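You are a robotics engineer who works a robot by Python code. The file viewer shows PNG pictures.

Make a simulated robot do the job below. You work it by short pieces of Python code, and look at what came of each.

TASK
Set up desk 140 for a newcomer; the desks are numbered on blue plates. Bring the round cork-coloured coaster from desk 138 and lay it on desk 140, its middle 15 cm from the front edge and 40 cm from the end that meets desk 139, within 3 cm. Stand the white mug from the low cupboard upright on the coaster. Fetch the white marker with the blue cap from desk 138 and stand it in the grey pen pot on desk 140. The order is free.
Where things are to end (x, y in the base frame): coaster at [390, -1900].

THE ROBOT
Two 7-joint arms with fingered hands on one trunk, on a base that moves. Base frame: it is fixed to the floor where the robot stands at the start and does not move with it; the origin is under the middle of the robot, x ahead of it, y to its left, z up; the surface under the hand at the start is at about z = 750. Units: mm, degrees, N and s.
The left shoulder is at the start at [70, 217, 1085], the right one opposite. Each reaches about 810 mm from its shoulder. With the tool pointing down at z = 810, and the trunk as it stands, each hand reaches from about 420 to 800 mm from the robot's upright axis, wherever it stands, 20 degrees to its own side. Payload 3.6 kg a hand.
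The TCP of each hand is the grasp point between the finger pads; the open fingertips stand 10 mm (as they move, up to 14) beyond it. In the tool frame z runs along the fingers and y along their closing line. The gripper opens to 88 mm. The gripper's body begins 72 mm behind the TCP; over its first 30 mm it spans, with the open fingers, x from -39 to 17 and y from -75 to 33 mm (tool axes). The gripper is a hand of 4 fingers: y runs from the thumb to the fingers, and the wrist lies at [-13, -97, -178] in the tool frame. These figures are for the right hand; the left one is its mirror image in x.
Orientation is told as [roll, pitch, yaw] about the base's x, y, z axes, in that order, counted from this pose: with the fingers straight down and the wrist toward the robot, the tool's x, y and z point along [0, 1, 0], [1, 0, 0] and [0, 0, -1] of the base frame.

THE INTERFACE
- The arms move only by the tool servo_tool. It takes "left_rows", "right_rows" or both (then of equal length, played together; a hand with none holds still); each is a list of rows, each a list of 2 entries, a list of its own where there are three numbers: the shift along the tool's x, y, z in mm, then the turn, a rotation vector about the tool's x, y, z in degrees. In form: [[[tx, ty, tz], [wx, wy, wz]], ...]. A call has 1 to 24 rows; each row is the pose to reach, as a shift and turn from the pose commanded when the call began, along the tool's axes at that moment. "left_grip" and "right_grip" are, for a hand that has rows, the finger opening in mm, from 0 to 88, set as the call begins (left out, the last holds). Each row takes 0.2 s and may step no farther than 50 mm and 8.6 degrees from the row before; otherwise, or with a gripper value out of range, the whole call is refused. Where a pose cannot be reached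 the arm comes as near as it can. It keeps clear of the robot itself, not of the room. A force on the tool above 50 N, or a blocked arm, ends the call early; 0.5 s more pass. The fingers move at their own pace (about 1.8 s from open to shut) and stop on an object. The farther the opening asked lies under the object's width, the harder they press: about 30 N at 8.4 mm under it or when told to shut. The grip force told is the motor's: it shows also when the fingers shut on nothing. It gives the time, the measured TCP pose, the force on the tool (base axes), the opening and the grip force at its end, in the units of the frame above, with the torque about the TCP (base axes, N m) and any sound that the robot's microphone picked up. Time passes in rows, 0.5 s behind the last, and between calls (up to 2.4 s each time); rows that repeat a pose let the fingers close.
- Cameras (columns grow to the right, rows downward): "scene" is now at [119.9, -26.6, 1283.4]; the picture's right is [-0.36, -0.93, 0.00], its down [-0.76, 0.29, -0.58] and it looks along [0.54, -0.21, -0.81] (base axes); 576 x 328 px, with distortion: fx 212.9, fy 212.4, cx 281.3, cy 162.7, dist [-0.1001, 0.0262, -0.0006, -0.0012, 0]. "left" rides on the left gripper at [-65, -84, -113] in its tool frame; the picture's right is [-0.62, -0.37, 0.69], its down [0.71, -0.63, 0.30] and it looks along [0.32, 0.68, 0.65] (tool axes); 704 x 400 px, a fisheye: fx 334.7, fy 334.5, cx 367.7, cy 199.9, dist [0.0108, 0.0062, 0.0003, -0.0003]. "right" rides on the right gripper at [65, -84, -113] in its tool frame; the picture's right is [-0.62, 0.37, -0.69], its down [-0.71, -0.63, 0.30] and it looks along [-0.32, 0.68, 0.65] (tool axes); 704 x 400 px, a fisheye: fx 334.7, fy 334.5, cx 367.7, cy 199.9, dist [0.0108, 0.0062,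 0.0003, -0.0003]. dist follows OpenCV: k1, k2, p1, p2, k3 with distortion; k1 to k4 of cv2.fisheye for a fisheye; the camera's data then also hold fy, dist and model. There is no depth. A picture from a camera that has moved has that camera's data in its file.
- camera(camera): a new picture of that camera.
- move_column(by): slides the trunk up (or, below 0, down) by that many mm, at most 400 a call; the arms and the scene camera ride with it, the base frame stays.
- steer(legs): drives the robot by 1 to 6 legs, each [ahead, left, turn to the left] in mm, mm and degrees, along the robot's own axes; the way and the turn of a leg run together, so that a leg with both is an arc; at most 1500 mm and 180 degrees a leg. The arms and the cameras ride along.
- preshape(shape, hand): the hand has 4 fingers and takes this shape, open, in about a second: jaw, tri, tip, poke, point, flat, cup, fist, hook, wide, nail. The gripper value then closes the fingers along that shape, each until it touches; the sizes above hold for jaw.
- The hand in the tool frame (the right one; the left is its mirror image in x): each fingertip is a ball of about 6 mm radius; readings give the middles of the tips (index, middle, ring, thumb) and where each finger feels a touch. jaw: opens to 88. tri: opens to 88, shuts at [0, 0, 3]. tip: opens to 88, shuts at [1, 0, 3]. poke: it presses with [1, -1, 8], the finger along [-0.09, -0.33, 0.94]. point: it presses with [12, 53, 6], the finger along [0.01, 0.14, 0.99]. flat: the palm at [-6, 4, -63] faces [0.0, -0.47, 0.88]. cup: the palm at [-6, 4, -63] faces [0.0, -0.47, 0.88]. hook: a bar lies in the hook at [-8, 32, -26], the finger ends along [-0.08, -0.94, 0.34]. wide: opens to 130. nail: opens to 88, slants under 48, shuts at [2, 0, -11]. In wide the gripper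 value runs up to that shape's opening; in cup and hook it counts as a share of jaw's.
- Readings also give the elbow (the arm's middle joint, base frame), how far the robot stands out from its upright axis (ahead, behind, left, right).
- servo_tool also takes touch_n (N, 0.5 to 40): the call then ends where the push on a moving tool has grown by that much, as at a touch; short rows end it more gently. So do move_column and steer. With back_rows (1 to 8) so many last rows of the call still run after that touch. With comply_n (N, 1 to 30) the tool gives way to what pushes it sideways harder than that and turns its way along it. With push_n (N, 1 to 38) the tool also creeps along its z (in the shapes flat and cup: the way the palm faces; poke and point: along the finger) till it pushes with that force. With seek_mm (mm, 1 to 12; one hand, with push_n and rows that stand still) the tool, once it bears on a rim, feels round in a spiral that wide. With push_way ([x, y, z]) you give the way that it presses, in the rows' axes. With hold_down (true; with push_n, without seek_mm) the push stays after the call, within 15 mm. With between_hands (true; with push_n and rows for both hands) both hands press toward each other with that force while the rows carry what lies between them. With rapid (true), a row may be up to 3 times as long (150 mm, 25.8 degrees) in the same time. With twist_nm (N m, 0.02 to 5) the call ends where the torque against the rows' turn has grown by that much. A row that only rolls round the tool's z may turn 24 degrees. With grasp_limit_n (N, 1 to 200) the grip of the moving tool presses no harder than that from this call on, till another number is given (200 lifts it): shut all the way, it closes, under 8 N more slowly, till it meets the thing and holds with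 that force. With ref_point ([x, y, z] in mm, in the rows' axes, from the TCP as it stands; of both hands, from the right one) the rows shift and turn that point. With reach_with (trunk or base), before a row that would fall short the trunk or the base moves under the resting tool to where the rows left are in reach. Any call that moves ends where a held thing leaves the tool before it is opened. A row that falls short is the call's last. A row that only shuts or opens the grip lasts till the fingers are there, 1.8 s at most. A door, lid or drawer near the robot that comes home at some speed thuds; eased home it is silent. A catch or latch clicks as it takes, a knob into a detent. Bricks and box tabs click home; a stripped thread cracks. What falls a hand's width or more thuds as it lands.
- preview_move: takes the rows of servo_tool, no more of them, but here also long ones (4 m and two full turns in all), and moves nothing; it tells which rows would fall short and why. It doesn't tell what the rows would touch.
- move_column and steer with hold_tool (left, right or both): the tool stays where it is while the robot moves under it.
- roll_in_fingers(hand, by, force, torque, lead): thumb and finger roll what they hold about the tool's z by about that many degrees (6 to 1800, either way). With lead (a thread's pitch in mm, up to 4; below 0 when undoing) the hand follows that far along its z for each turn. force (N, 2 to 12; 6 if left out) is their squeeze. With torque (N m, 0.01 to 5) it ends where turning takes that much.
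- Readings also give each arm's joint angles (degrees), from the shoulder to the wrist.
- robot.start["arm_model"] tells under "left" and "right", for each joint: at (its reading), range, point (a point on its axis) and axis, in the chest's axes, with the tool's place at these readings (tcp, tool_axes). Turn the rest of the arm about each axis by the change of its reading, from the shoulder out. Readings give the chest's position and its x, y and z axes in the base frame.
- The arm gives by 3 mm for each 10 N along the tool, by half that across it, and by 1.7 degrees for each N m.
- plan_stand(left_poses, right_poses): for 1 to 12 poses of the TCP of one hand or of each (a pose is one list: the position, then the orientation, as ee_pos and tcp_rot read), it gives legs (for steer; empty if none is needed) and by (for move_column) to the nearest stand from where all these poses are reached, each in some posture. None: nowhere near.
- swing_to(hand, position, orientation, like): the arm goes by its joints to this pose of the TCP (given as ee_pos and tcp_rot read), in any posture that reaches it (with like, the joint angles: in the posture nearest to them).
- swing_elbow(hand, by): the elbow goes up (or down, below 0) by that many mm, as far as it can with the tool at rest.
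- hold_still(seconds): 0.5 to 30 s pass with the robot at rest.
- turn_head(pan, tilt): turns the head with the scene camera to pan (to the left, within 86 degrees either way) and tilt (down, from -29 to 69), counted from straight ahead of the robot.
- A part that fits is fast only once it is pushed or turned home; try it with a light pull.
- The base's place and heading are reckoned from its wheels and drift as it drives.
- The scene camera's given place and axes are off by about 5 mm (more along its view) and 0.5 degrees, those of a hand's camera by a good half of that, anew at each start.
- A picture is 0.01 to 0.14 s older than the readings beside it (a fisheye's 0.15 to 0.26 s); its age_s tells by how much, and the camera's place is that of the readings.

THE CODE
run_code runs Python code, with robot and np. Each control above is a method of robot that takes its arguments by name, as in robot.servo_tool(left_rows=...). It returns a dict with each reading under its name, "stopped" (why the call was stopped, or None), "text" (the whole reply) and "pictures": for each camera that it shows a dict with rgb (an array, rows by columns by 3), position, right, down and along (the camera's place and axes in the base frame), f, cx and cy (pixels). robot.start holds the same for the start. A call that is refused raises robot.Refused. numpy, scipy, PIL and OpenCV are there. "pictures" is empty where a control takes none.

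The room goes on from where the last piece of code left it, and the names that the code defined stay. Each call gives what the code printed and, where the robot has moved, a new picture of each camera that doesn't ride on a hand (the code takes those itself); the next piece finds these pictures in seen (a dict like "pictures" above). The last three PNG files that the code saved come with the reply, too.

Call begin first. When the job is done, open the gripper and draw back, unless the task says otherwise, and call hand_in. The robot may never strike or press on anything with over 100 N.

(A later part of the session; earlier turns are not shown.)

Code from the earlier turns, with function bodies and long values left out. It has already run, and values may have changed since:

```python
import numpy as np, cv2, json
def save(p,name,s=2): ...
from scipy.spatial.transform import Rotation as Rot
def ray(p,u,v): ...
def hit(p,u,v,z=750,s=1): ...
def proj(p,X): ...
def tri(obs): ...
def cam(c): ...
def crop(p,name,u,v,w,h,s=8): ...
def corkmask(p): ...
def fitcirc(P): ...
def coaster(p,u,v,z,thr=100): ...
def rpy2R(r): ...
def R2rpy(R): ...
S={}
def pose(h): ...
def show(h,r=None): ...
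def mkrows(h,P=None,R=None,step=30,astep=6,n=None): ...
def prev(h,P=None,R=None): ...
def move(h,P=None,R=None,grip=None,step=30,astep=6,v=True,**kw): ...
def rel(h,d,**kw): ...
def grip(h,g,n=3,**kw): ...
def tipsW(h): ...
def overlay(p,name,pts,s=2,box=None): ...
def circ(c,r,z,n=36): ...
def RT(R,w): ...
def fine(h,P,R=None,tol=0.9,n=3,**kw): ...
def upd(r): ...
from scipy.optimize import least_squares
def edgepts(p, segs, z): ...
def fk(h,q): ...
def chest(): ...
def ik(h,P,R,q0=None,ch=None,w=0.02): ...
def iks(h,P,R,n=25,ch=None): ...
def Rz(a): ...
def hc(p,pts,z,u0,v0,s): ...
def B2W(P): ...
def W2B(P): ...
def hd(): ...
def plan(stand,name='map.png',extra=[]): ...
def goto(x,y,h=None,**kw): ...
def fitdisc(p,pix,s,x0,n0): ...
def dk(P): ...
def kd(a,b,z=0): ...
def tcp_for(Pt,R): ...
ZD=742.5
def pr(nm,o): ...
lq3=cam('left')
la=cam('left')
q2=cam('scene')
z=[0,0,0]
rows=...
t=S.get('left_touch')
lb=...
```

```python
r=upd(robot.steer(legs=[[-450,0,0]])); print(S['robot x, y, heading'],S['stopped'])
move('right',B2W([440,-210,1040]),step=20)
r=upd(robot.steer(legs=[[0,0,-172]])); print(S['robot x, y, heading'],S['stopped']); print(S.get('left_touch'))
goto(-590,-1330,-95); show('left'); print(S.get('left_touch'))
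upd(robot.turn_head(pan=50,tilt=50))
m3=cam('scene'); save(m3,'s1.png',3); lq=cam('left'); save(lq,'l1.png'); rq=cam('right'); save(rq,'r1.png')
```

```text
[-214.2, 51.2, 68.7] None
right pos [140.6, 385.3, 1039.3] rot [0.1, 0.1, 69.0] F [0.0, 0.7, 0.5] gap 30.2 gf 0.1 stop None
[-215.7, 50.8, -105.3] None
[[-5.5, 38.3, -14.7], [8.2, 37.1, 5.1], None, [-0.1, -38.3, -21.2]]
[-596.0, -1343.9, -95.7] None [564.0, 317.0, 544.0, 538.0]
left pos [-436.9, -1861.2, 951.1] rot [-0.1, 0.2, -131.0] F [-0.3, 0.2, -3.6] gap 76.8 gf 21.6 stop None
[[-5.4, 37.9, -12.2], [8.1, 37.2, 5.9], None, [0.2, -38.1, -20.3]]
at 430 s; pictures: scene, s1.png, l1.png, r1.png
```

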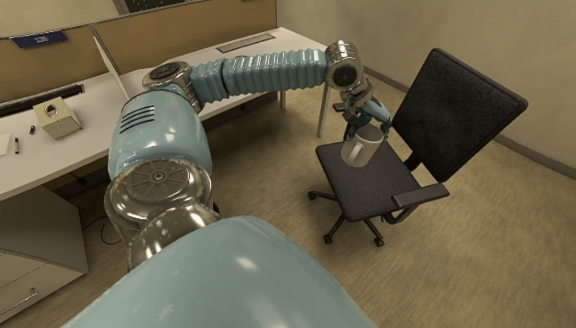

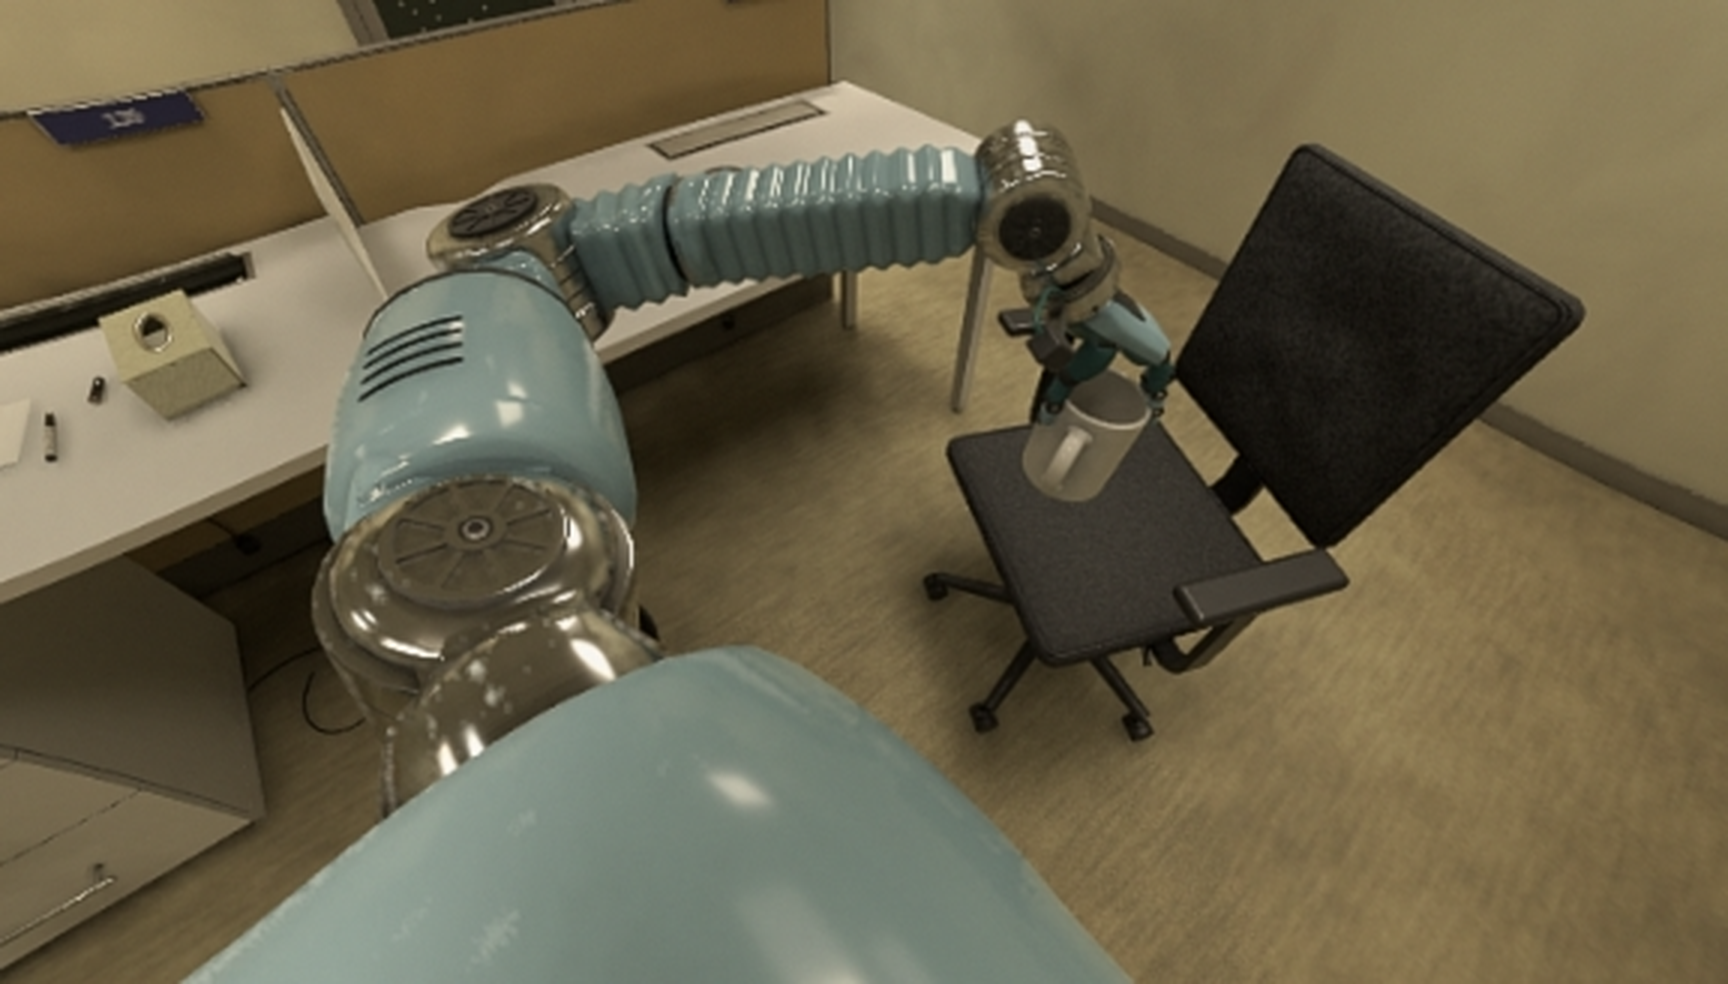

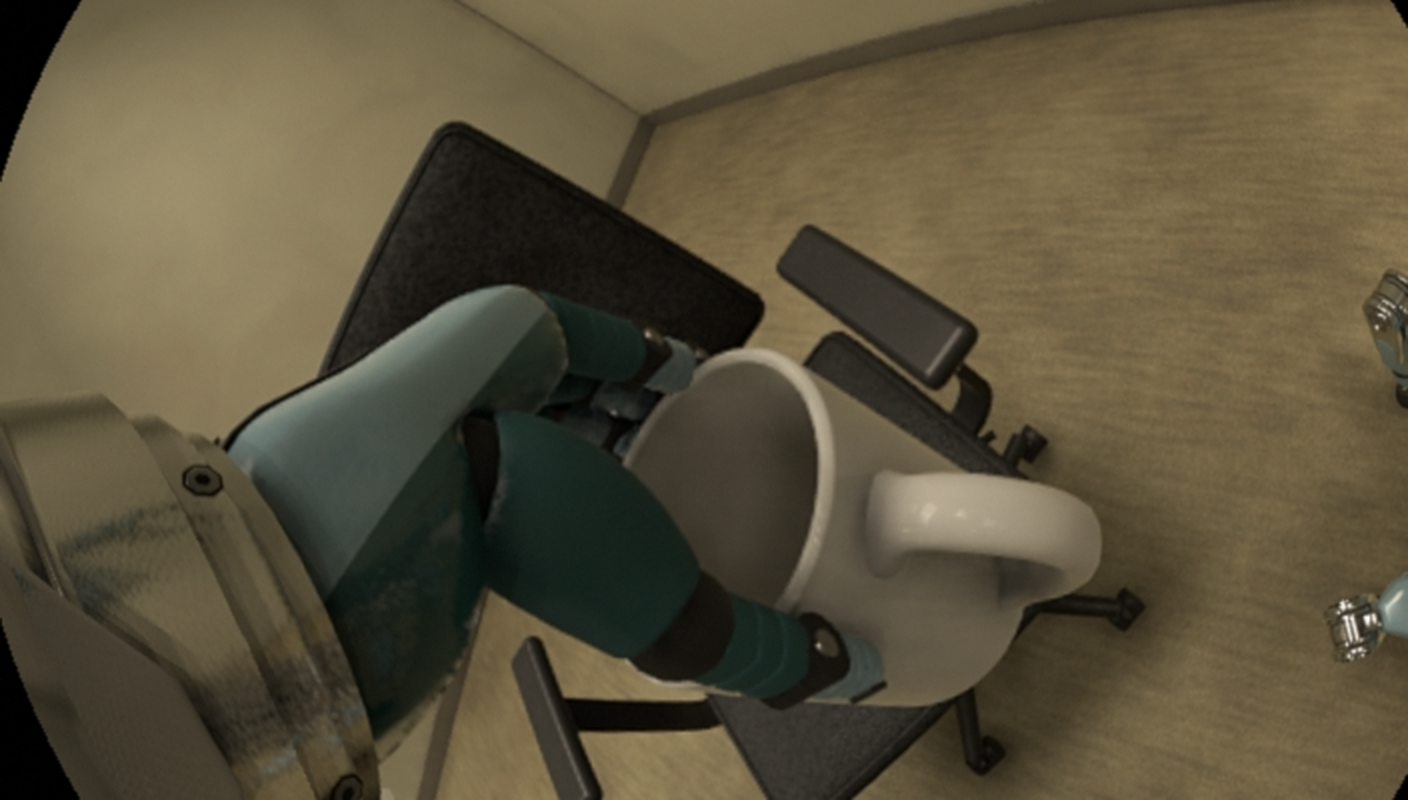

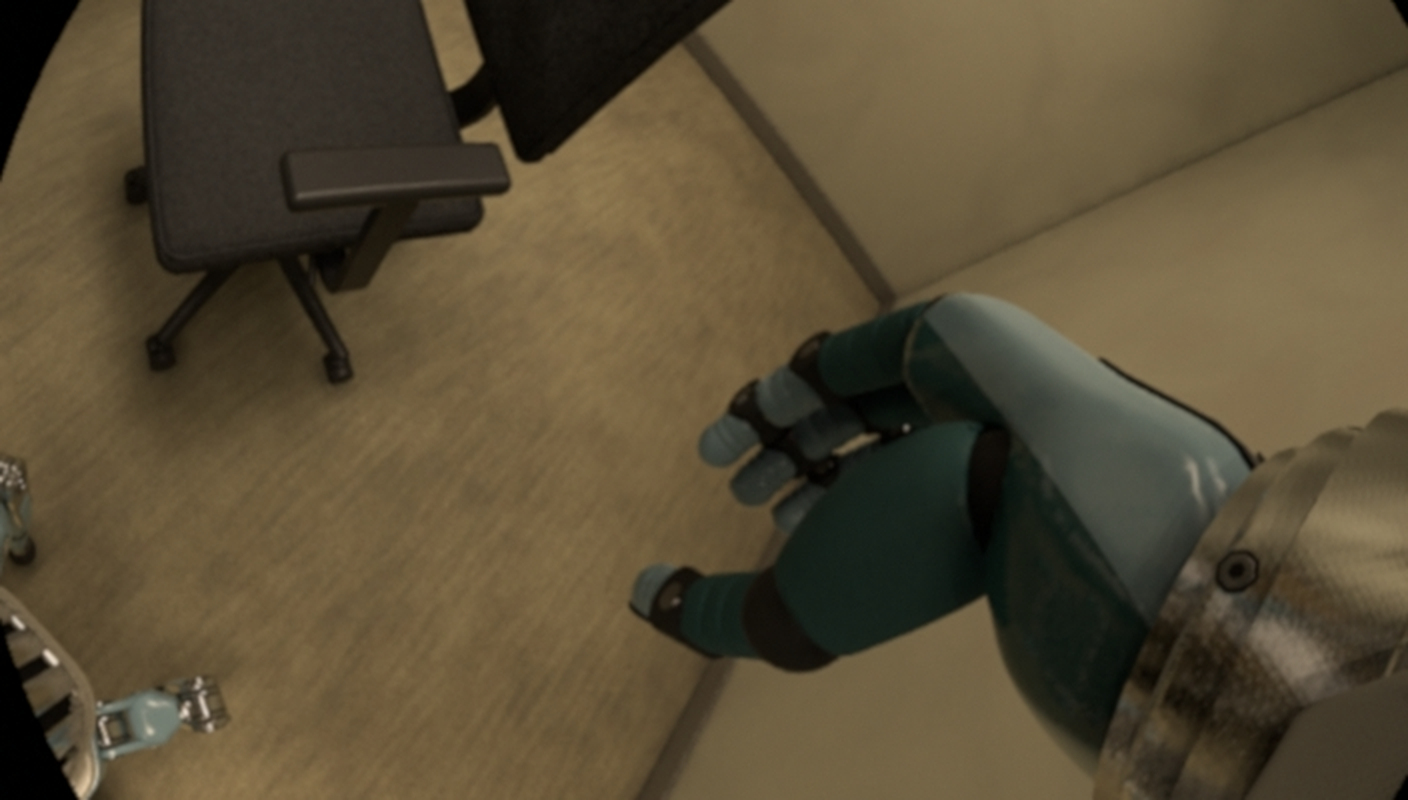

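```python
A=[hit(m3,984,716,28,3),hit(lq,1127,609,28,2),hit(rq,160,353,28,2)]
Bw=[hit(m3,936,586,28,3),hit(lq,987,755,28,2),hit(rq,137,185,28,2)]
Ew=[hit(m3,1137,725,28,3),hit(lq,1029,443,28,2),hit(rq,338,367,28,2)]
print(np.array(A),np.array(Bw),np.array(Ew),sep='\n')
print('back corner',hit(m3,845,82,ZD,3),'139 edge',hit(m3,0,585,750,3),hit(m3,325,447,750,3),'140 edge',hit(m3,610,350,ZD,3),hit(m3,770,290,ZD,3),'leg',hit(m3,958,410,0,3))
```

```text
[[ -423.  -1981.5    28. ]
 [ -440.7 -1968.     28. ]
 [ -442.4 -1968.5    28. ]]
[[ -154.7 -2153.5    28. ]
 [ -173.8 -2138.4    28. ]
 [ -174.6 -2142.     28. ]]
[[ -666.8 -2182.     28. ]
 [ -685.7 -2174.4    28. ]
 [ -685.  -2171.1    28. ]]
back corner [  786.  -2816.5   742.5] 139 edge [  344.9 -1039.2   750. ] [  305.  -1369.4   750. ] 140 edge [  208.7 -1739.5   742.5] [  156.5 -2000.    742.5] leg [  192.8 -2691.4     0. ]
at 430 s; pictures: none, as the robot has not moved
```

```python
goto(-439,-1585); show('left'); print(S.get('left_touch'))
CO=np.array([329,-1939,ZD+5.5])
Rm=rpy2R([0,0,-50])
prev('left',CO+[0,0,75],Rm); prev('left',CO+[-70,70,140],Rm)
q,e,pts=ik('left',CO+[0,0,75],Rm); print(q,e,pts[3])
upd(robot.turn_head(pan=65,tilt=40))
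m3=cam('scene'); save(m3,'s1.png',3)
```

```text
[-441.3, -1591.5, -95.7] None [564.0, 326.0, 545.0, 537.0]
left pos [-279.9, -2106.7, 951.3] rot [-0.1, 0.2, -131.1] F [-0.4, -0.4, -2.7] gap 76.9 gf 21.8 stop None
[[-4.5, 38.2, -10.9], [7.9, 36.2, 5.2], None, [0.8, -37.5, -18.8]]
every row is in reach
left fingertips at the last pose, as now bent (base frame): [[354.0, -1976.0, 820.0], [362.0, -1964.0, 818.0], [376.0, -1958.0, 824.0], [301.0, -1905.0, 822.0]]
every row is in reach
left fingertips at the last pose, as now bent (base frame): [[284.0, -1906.0, 885.0], [292.0, -1894.0, 883.0], [306.0, -1888.0, 889.0], [231.0, -1835.0, 887.0]]
[  79.2  107.7 -104.4   62.3  108.   -33.1   -4.6] 0.026178025923569253 [   48.4 -1650.8  1104.1]
at 436 s; pictures: scene, s1.png
```

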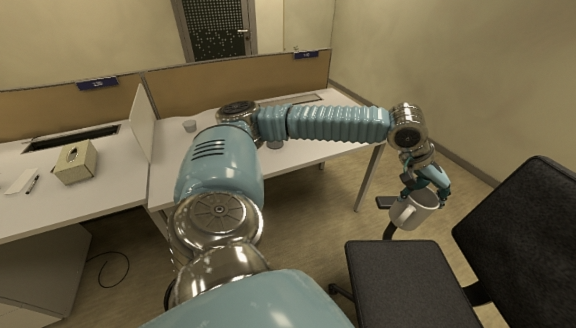

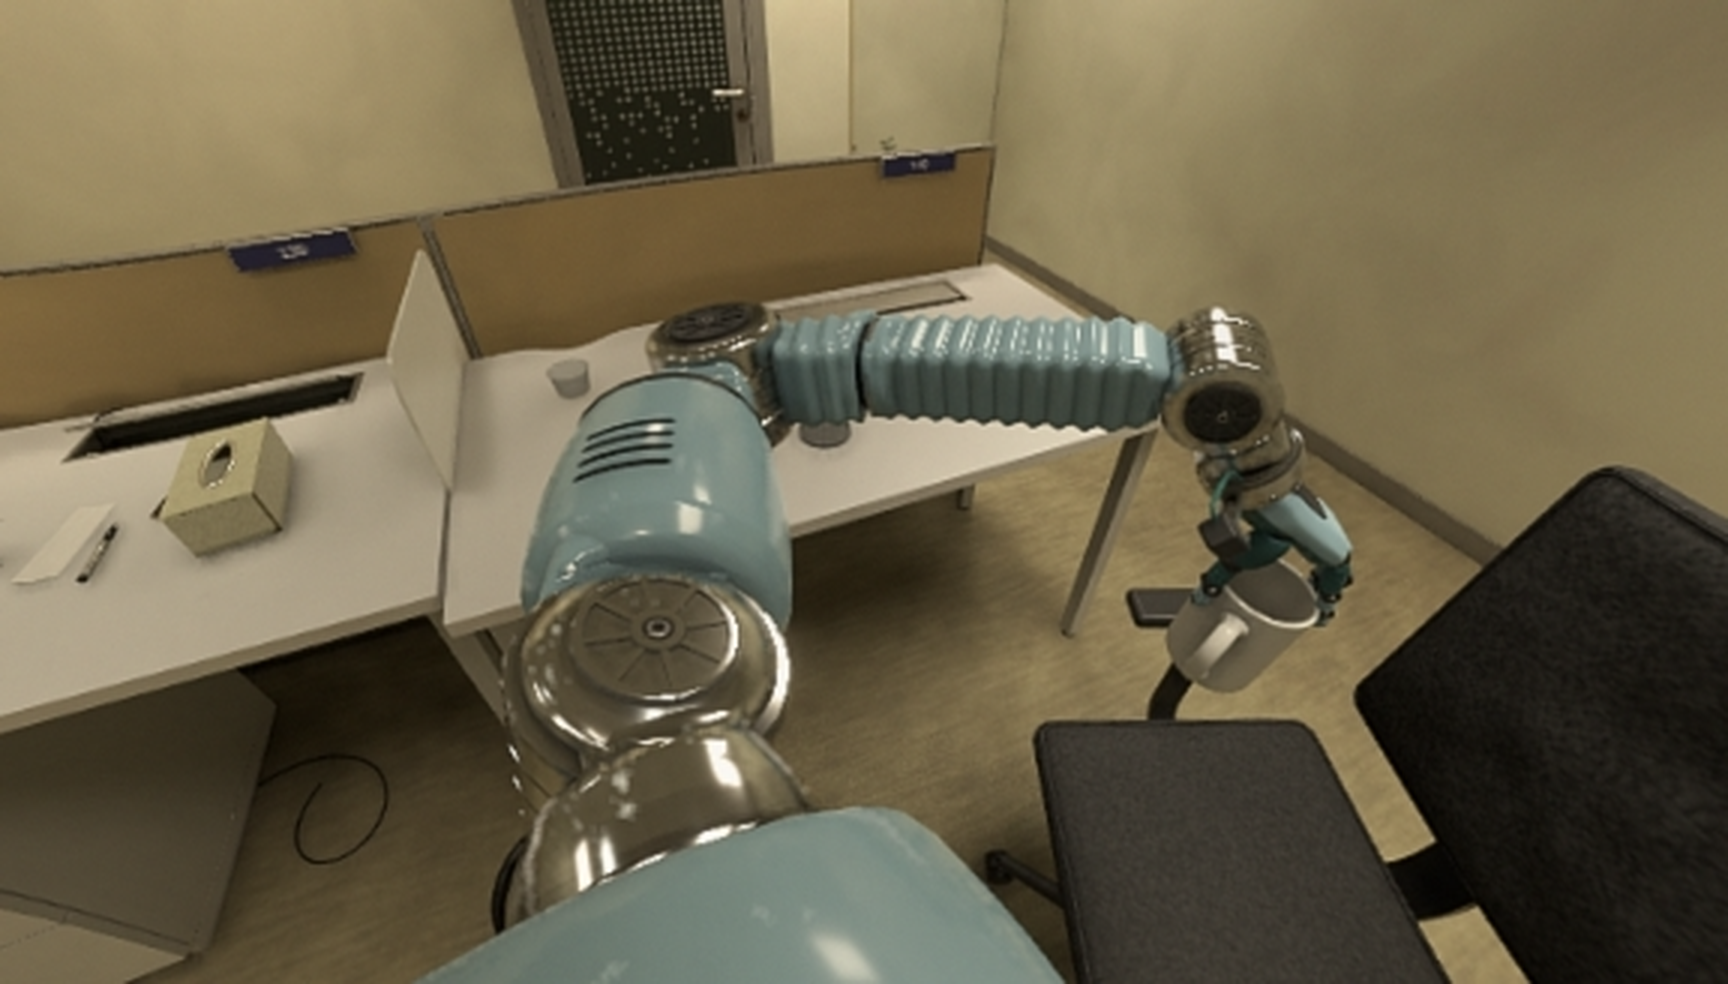

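```python
def smooth(h,P,R=None,n=24,**kw):
    d,w=mkrows(h,P,R,n=1)[0]; d=np.array(d); w=np.array(w)
    rows=[[(d*s).tolist(),(w*s).tolist()] for s in (1-np.cos(np.pi*np.arange(1,n+1)/n))/2]
    r=upd(robot.servo_tool(**{h+'_rows':rows},**kw)); show(h); print(S.get(h+'_touch')); return r
print(hit(m3,444,624,ZD,3),hit(m3,825,433,ZD,3))
smooth('left',[262,-1850,885],Rm); print(S['left_joint angles'],S['left_elbow'])
lq=cam('left'); save(lq,'l1.png'); m3=cam('scene'); save(m3,'s1.png',3)
```

```text
[  250.8 -1510.7   742.5] [  356.4 -2077.8   742.5]
left pos [261.8, -1848.2, 884.5] rot [0.2, 0.2, -50.2] F [-0.1, 0.1, -2.1] gap 76.9 gf 22.0 stop None
[[-4.7, 37.3, -12.1], [7.9, 36.5, 4.3], None, [0.1, -38.2, -19.4]]
[74.5, 135.4, -94.5, 95.5, 95.7, -37.1, 6.3] [4.0, -1530.7, 1149.7]
at 441 s; pictures: scene, l1.png, s1.png
```

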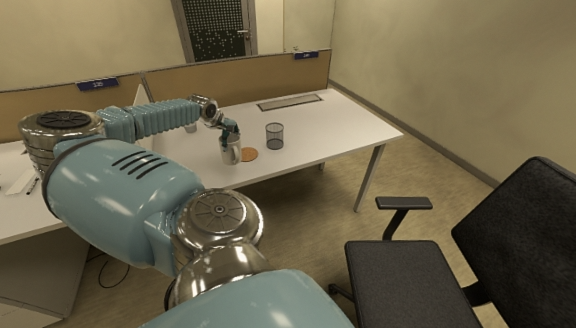

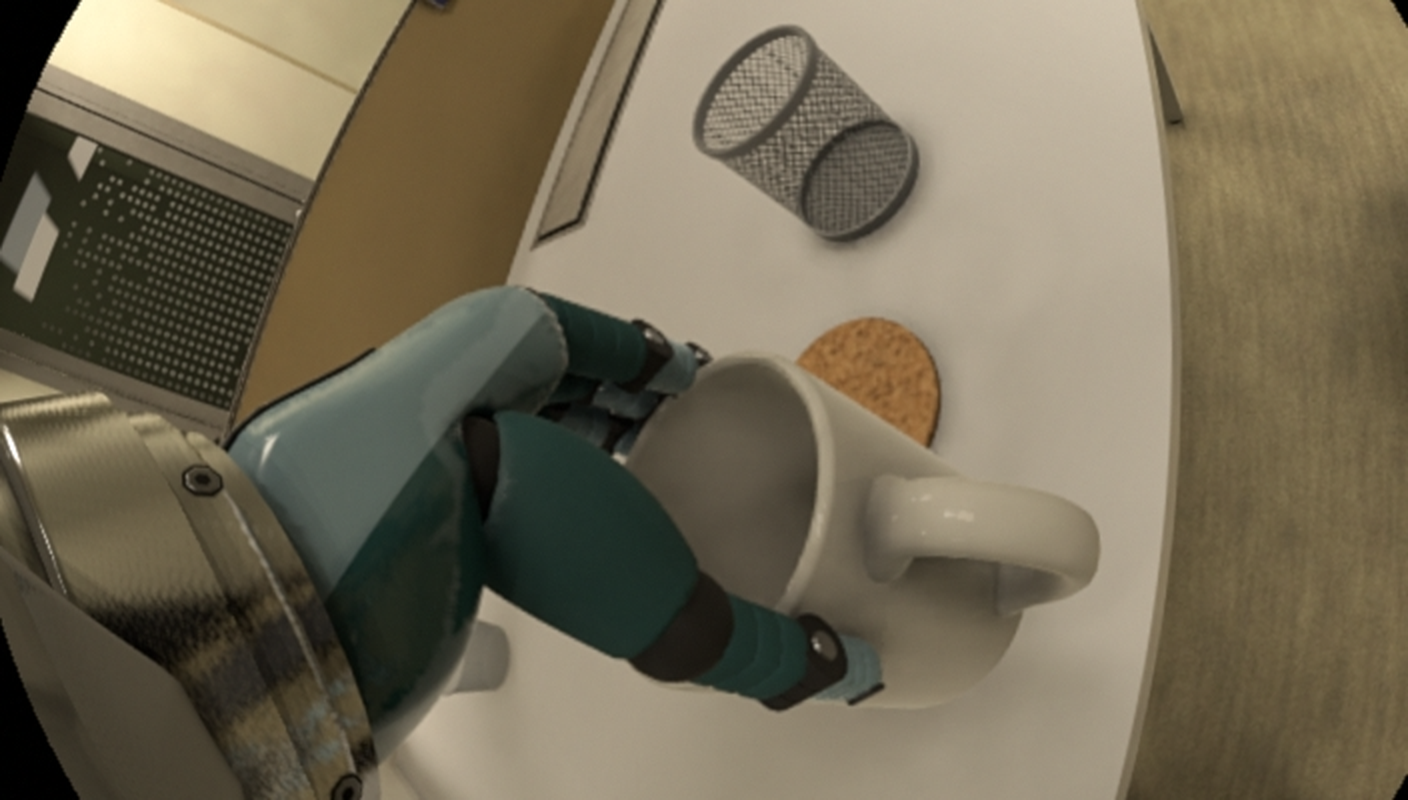

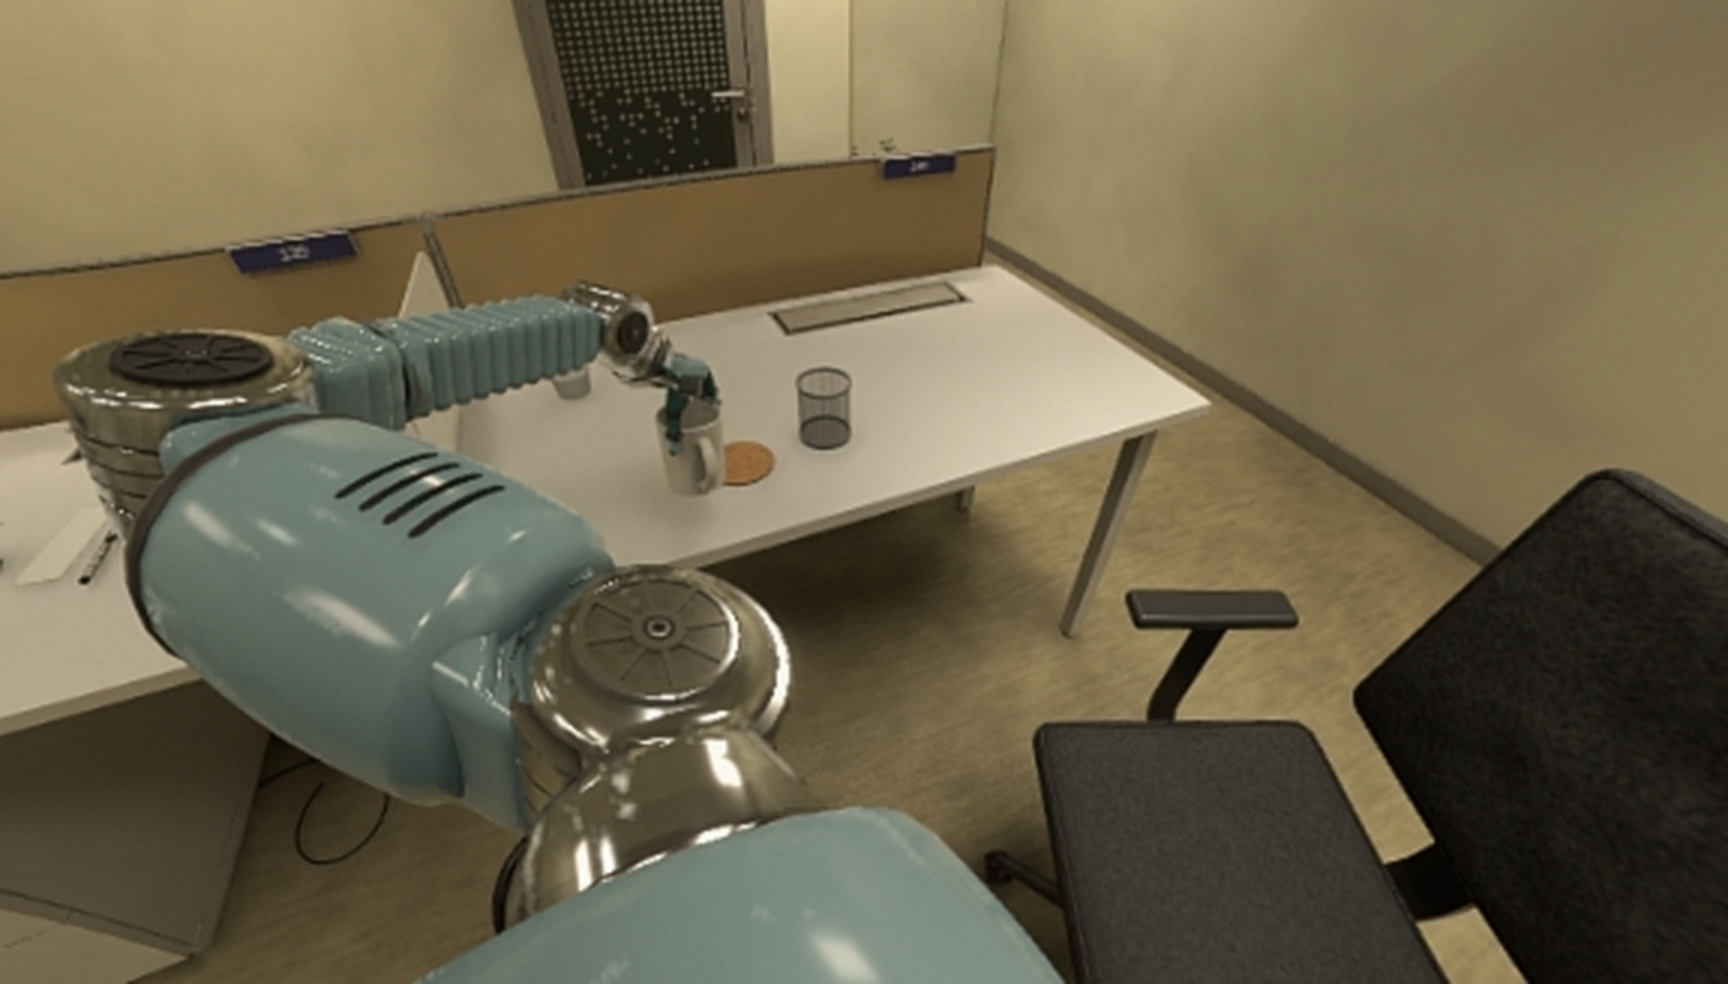

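```python
def fitfix(P,r,c0): return least_squares(lambda c:np.linalg.norm(P[:,:2]-c,axis=1)-r,c0).x
P=np.array([hit(lq,u,v,ZD+5.5,2) for u,v in [(798,361),(820,335),(850,320),(880,317),(912,334),(933,362),(940,400),(935,432)]]); print(fitcirc(P)); cc=fitfix(P,50,CO[:2]); print('coaster',cc)
Pp=np.array([hit(lq,u,v,ZD+6,2) for u,v in [(801,200),(815,155),(860,121),(895,122),(914,155),(900,200),(860,232),(825,233)]]); print('pot',fitcirc(Pp))
print('edge',[hit(lq,u,v,ZD,2) for u,v in [(1140,30),(1171,300),(1160,600),(1120,790)]])
overlay(lq,'o.png',circ(cc,50,ZD+5.5),4,(290,130,580,380))
```

```text
(array([  340.9, -1928. ]), np.float64(50.17184961321799))
coaster [  340.8 -1928.1]
pot (array([  343.3, -2073.1]), np.float64(41.33309697156777))
edge [array([  165.6, -2106.7,   742.5]), array([  184.5, -1954.4,   742.5]), array([  197.4, -1838.7,   742.5]), array([  207.3, -1769.1,   742.5])]
at 441 s; pictures: o.png
```

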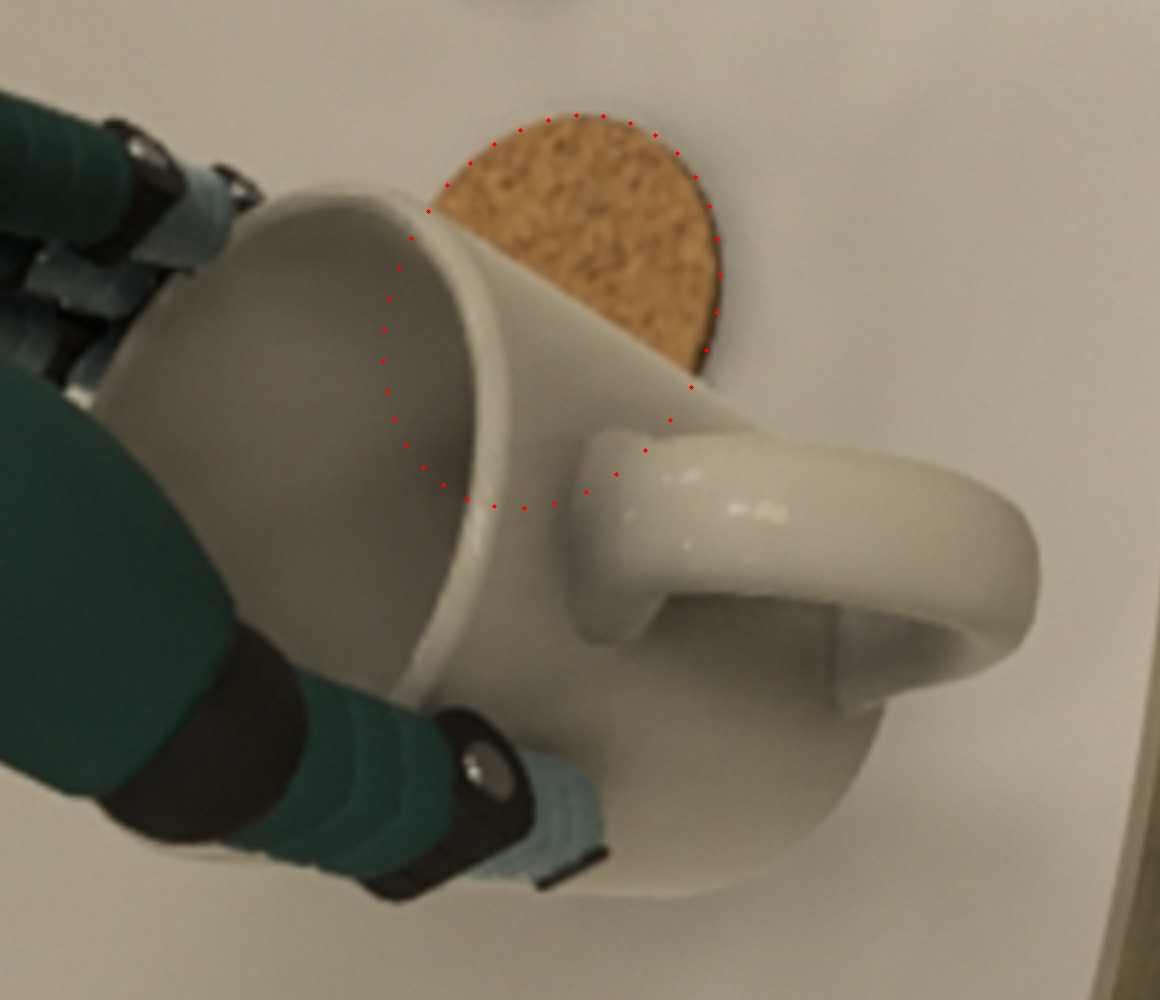

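```python
def rays(p,pts,u0,v0,s): return np.array([ray(p,u0+(u+.5)/s-.5,v0+(v+.5)/s-.5) for u,v in pts])
def fitmug(p,rimp,silp,botp,u0,v0,s,x0,Rr=39.0,Hh=94):
    o=np.array(p['position']); Dr=rays(p,rimp,u0,v0,s); Ds=rays(p,silp,u0,v0,s); Db=rays(p,botp,u0,v0,s)
    def f(x):
        n=Rot.from_rotvec([x[3],x[4],0]).apply([0,0,1]); c=x[:3]; bb=c-n*x[5]
        Q=o+Dr*(((c-o)@n)/(Dr@n))[:,None]; Qb=o+Db*(((bb-o)@n)/(Db@n))[:,None]
        cr=np.cross(Ds,n); cr/=np.linalg.norm(cr,axis=1)[:,None]
        return np.r_[np.linalg.norm(Q-c,axis=1)-Rr,np.abs(cr@(c-o))-Rr,np.linalg.norm(Qb-bb,axis=1)-(Rr-1),(x[5]-Hh)*0.3]
    r=least_squares(f,np.r_[x0,0,0,Hh]); x=r.x; n=Rot.from_rotvec([x[3],x[4],0]).apply([0,0,1])
    return x[:3],n,x[:3]-n*x[5],x[5],np.abs(r.fun).max()
p,R=pose('left')
ct,n,cb,Hh,e=fitmug(lq,[(270,200),(340,183),(400,197),(455,243),(497,320),(511,420),(500,530),(470,620),(430,705),(160,851),(85,392)],[(470,232),(600,315),(750,420),(500,885),(620,895)],[(885,715),(860,775),(800,845),(740,882),(680,897)],290,130,4,p+[0,0,16])
print('top',R.T@(ct-p),'axis',R.T@n*100,'base',R.T@(cb-p),Hh,e,'tilt',np.degrees(np.arccos(n[2])))
u=np.cross(n,[1,0,0]);u/=np.linalg.norm(u);v=np.cross(n,u); tt=np.linspace(0,2*np.pi,48)[:,None]
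overlay(lq,'o.png',np.r_[ct+39*(np.cos(tt)*u+np.sin(tt)*v),cb+38*(np.cos(tt)*u+np.sin(tt)*v)],4,(290,130,580,380))
```

```text
top [  5.1   4.1 -17.5] axis [ -2.5   8.8 -99.6] base [ 7.5 -4.3 78.1] 95.91914765616225 0.7663818247212433 tilt 5.4752947827622185
at 441 s; pictures: o.png
```

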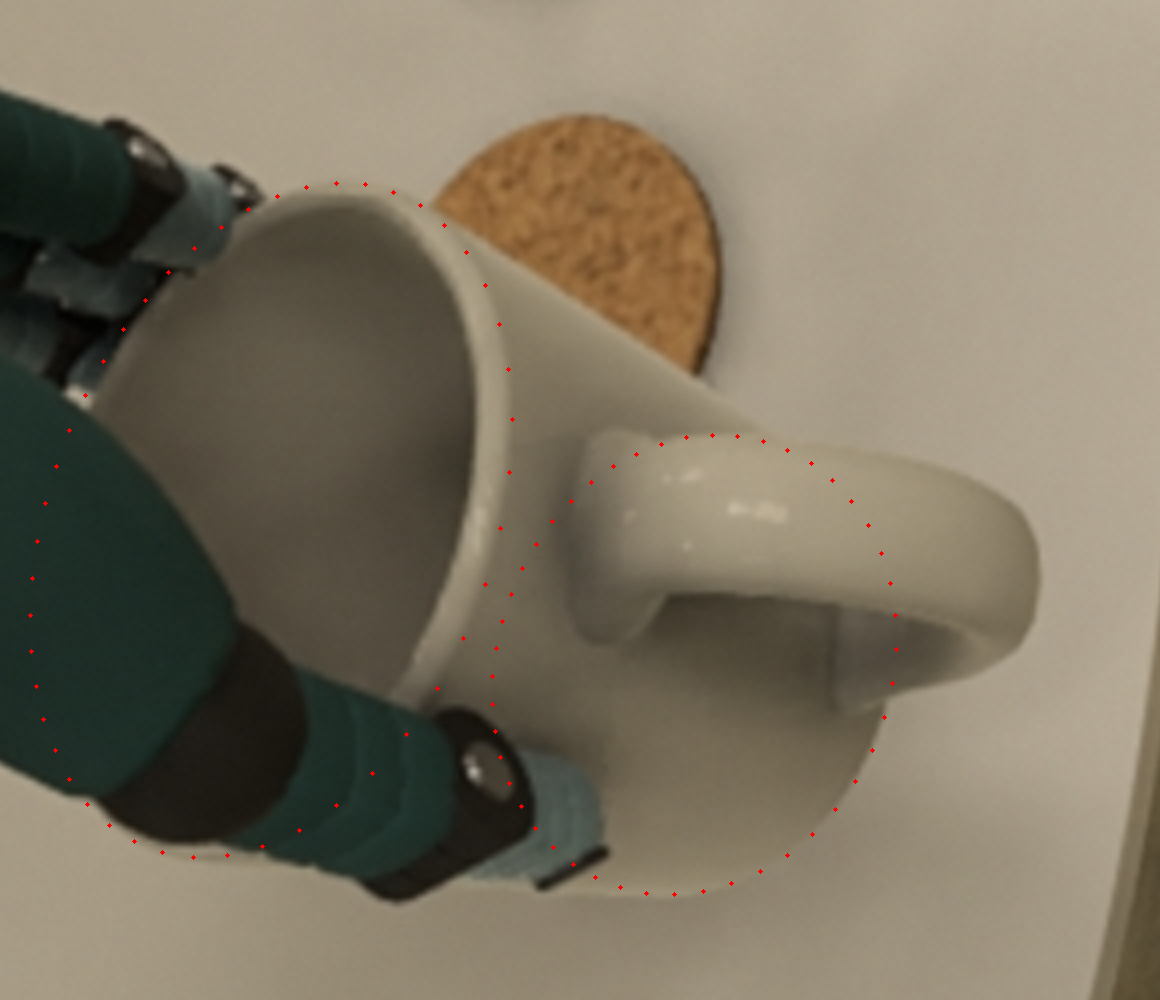

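```python
bt=R.T@(cb-p); ax=np.cross(n,[0,0,1]); Rlev=Rot.from_rotvec(ax/np.linalg.norm(ax)*np.arccos(n[2])).as_matrix()@R
CO=np.r_[cc,ZD+5.5]
smooth('left',CO+[0,0,35]-Rlev@bt,Rlev,n=14)
fine('left',CO+[0,0,14]-Rlev@bt,Rlev,step=4); print(S.get('left_touch'))
lq=cam('left'); p2,R2=pose('left')
overlay(lq,'o.png',np.r_[circ(cc,50,ZD+5.5),circ((p2+R2@bt)[:2],38,(p2+R2@bt)[2])],4,(290,130,580,390)); m3=cam('scene'); crop(m3,'s1.png',190,90,120,90,10)
```

```text
left pos [334.9, -1929.5, 862.9] rot [-1.6, -5.3, -49.9] F [0.8, -0.5, -2.4] gap 77.2 gf 22.5 stop None
[[-5.6, 37.6, -11.0], [7.1, 37.0, 5.2], None, [-0.3, -38.7, -21.3]]
left pos [335.1, -1929.6, 839.9] rot [-1.2, -4.6, -50.5] F [-0.3, -0.2, -2.8] gap 77.2 gf 22.1 stop None
[[-5.8, 37.3, -9.9], [6.6, 37.6, 5.2], None, [-0.2, -38.3, -19.5]]
at 447 s; pictures: scene, o.png, s1.png
```

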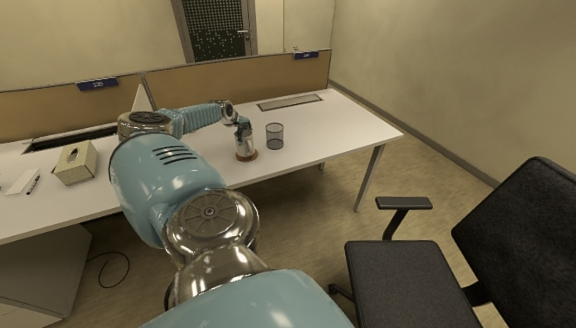

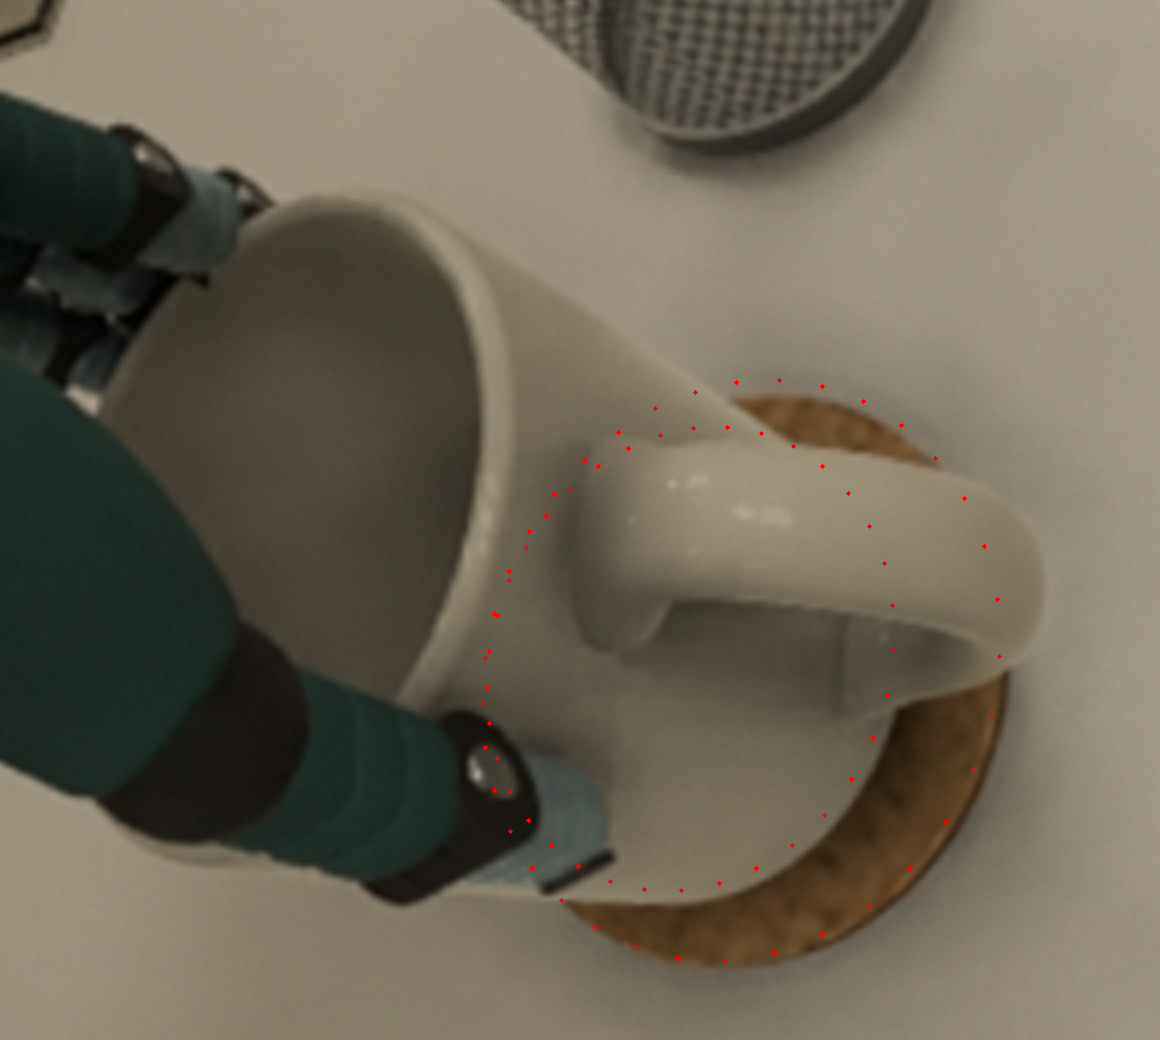

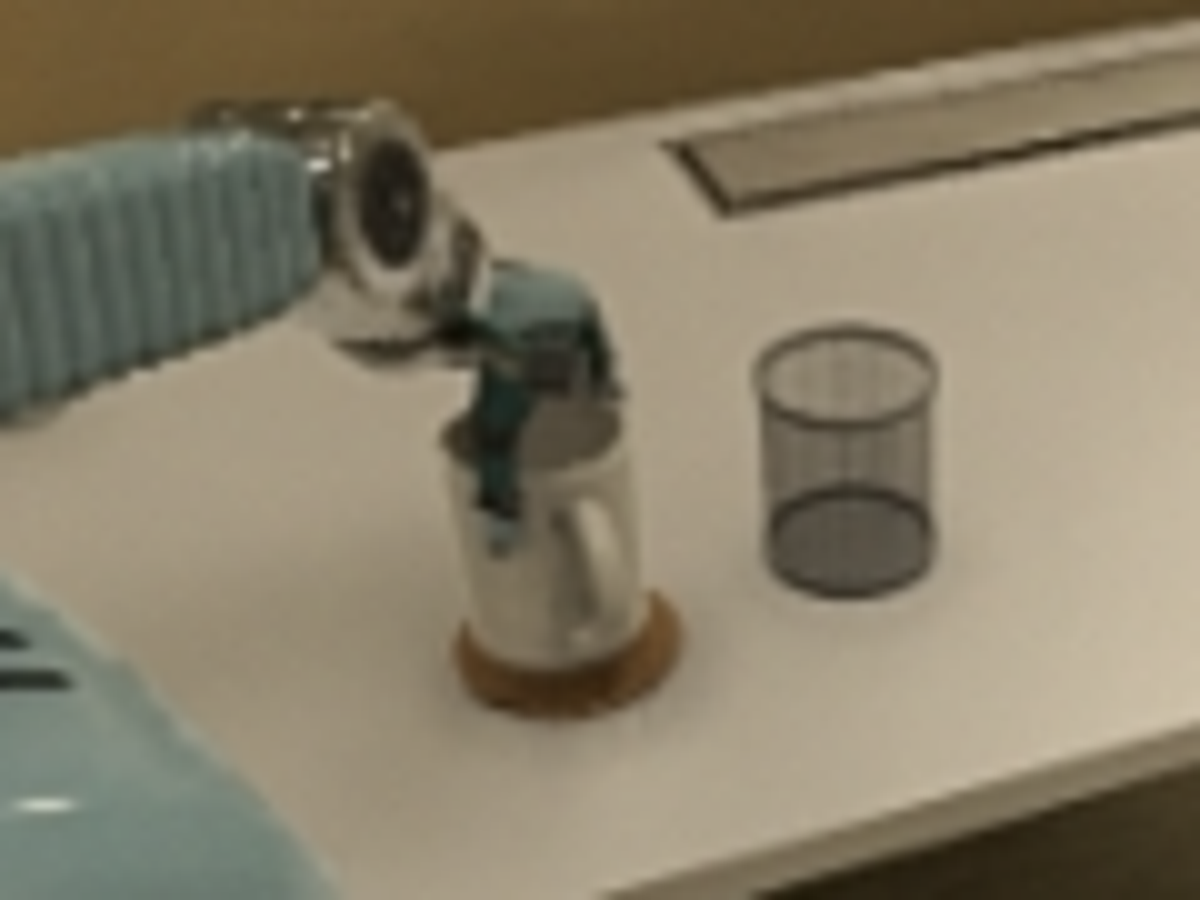

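```python
r=rel('left',[0,1,-22],step=1.2,touch_n=3.5); print(S.get('left_touch'))
upd(robot.hold_still(seconds=1)); show('left'); print(S['left_torque'])
lq=cam('left'); crop(lq,'l1.png',290,130,290,260,4); m3=cam('scene'); crop(m3,'s1.png',190,90,120,90,10)
```

```text
left pos [333.4, -1928.6, 827.1] rot [-1.1, -4.8, -50.5] F [0.0, -1.4, -1.5] gap 74.7 gf 22.1 stop stopped in row 14 (left hand): the force on the tool changed by as much as was asked; the commanded pose now lies on the row's line, as far along as the tool got
[[-5.8, 37.1, -11.9], [7.9, 37.7, 4.0], None, [-0.2, -38.4, -19.8]]
left pos [333.4, -1928.8, 827.1] rot [-1.1, -4.8, -50.5] F [0.0, -0.5, -1.6] gap 74.7 gf 22.1 stop None
[-0.04, -0.05, 0.02]
at 451 s; pictures: scene, l1.png, s1.png
```

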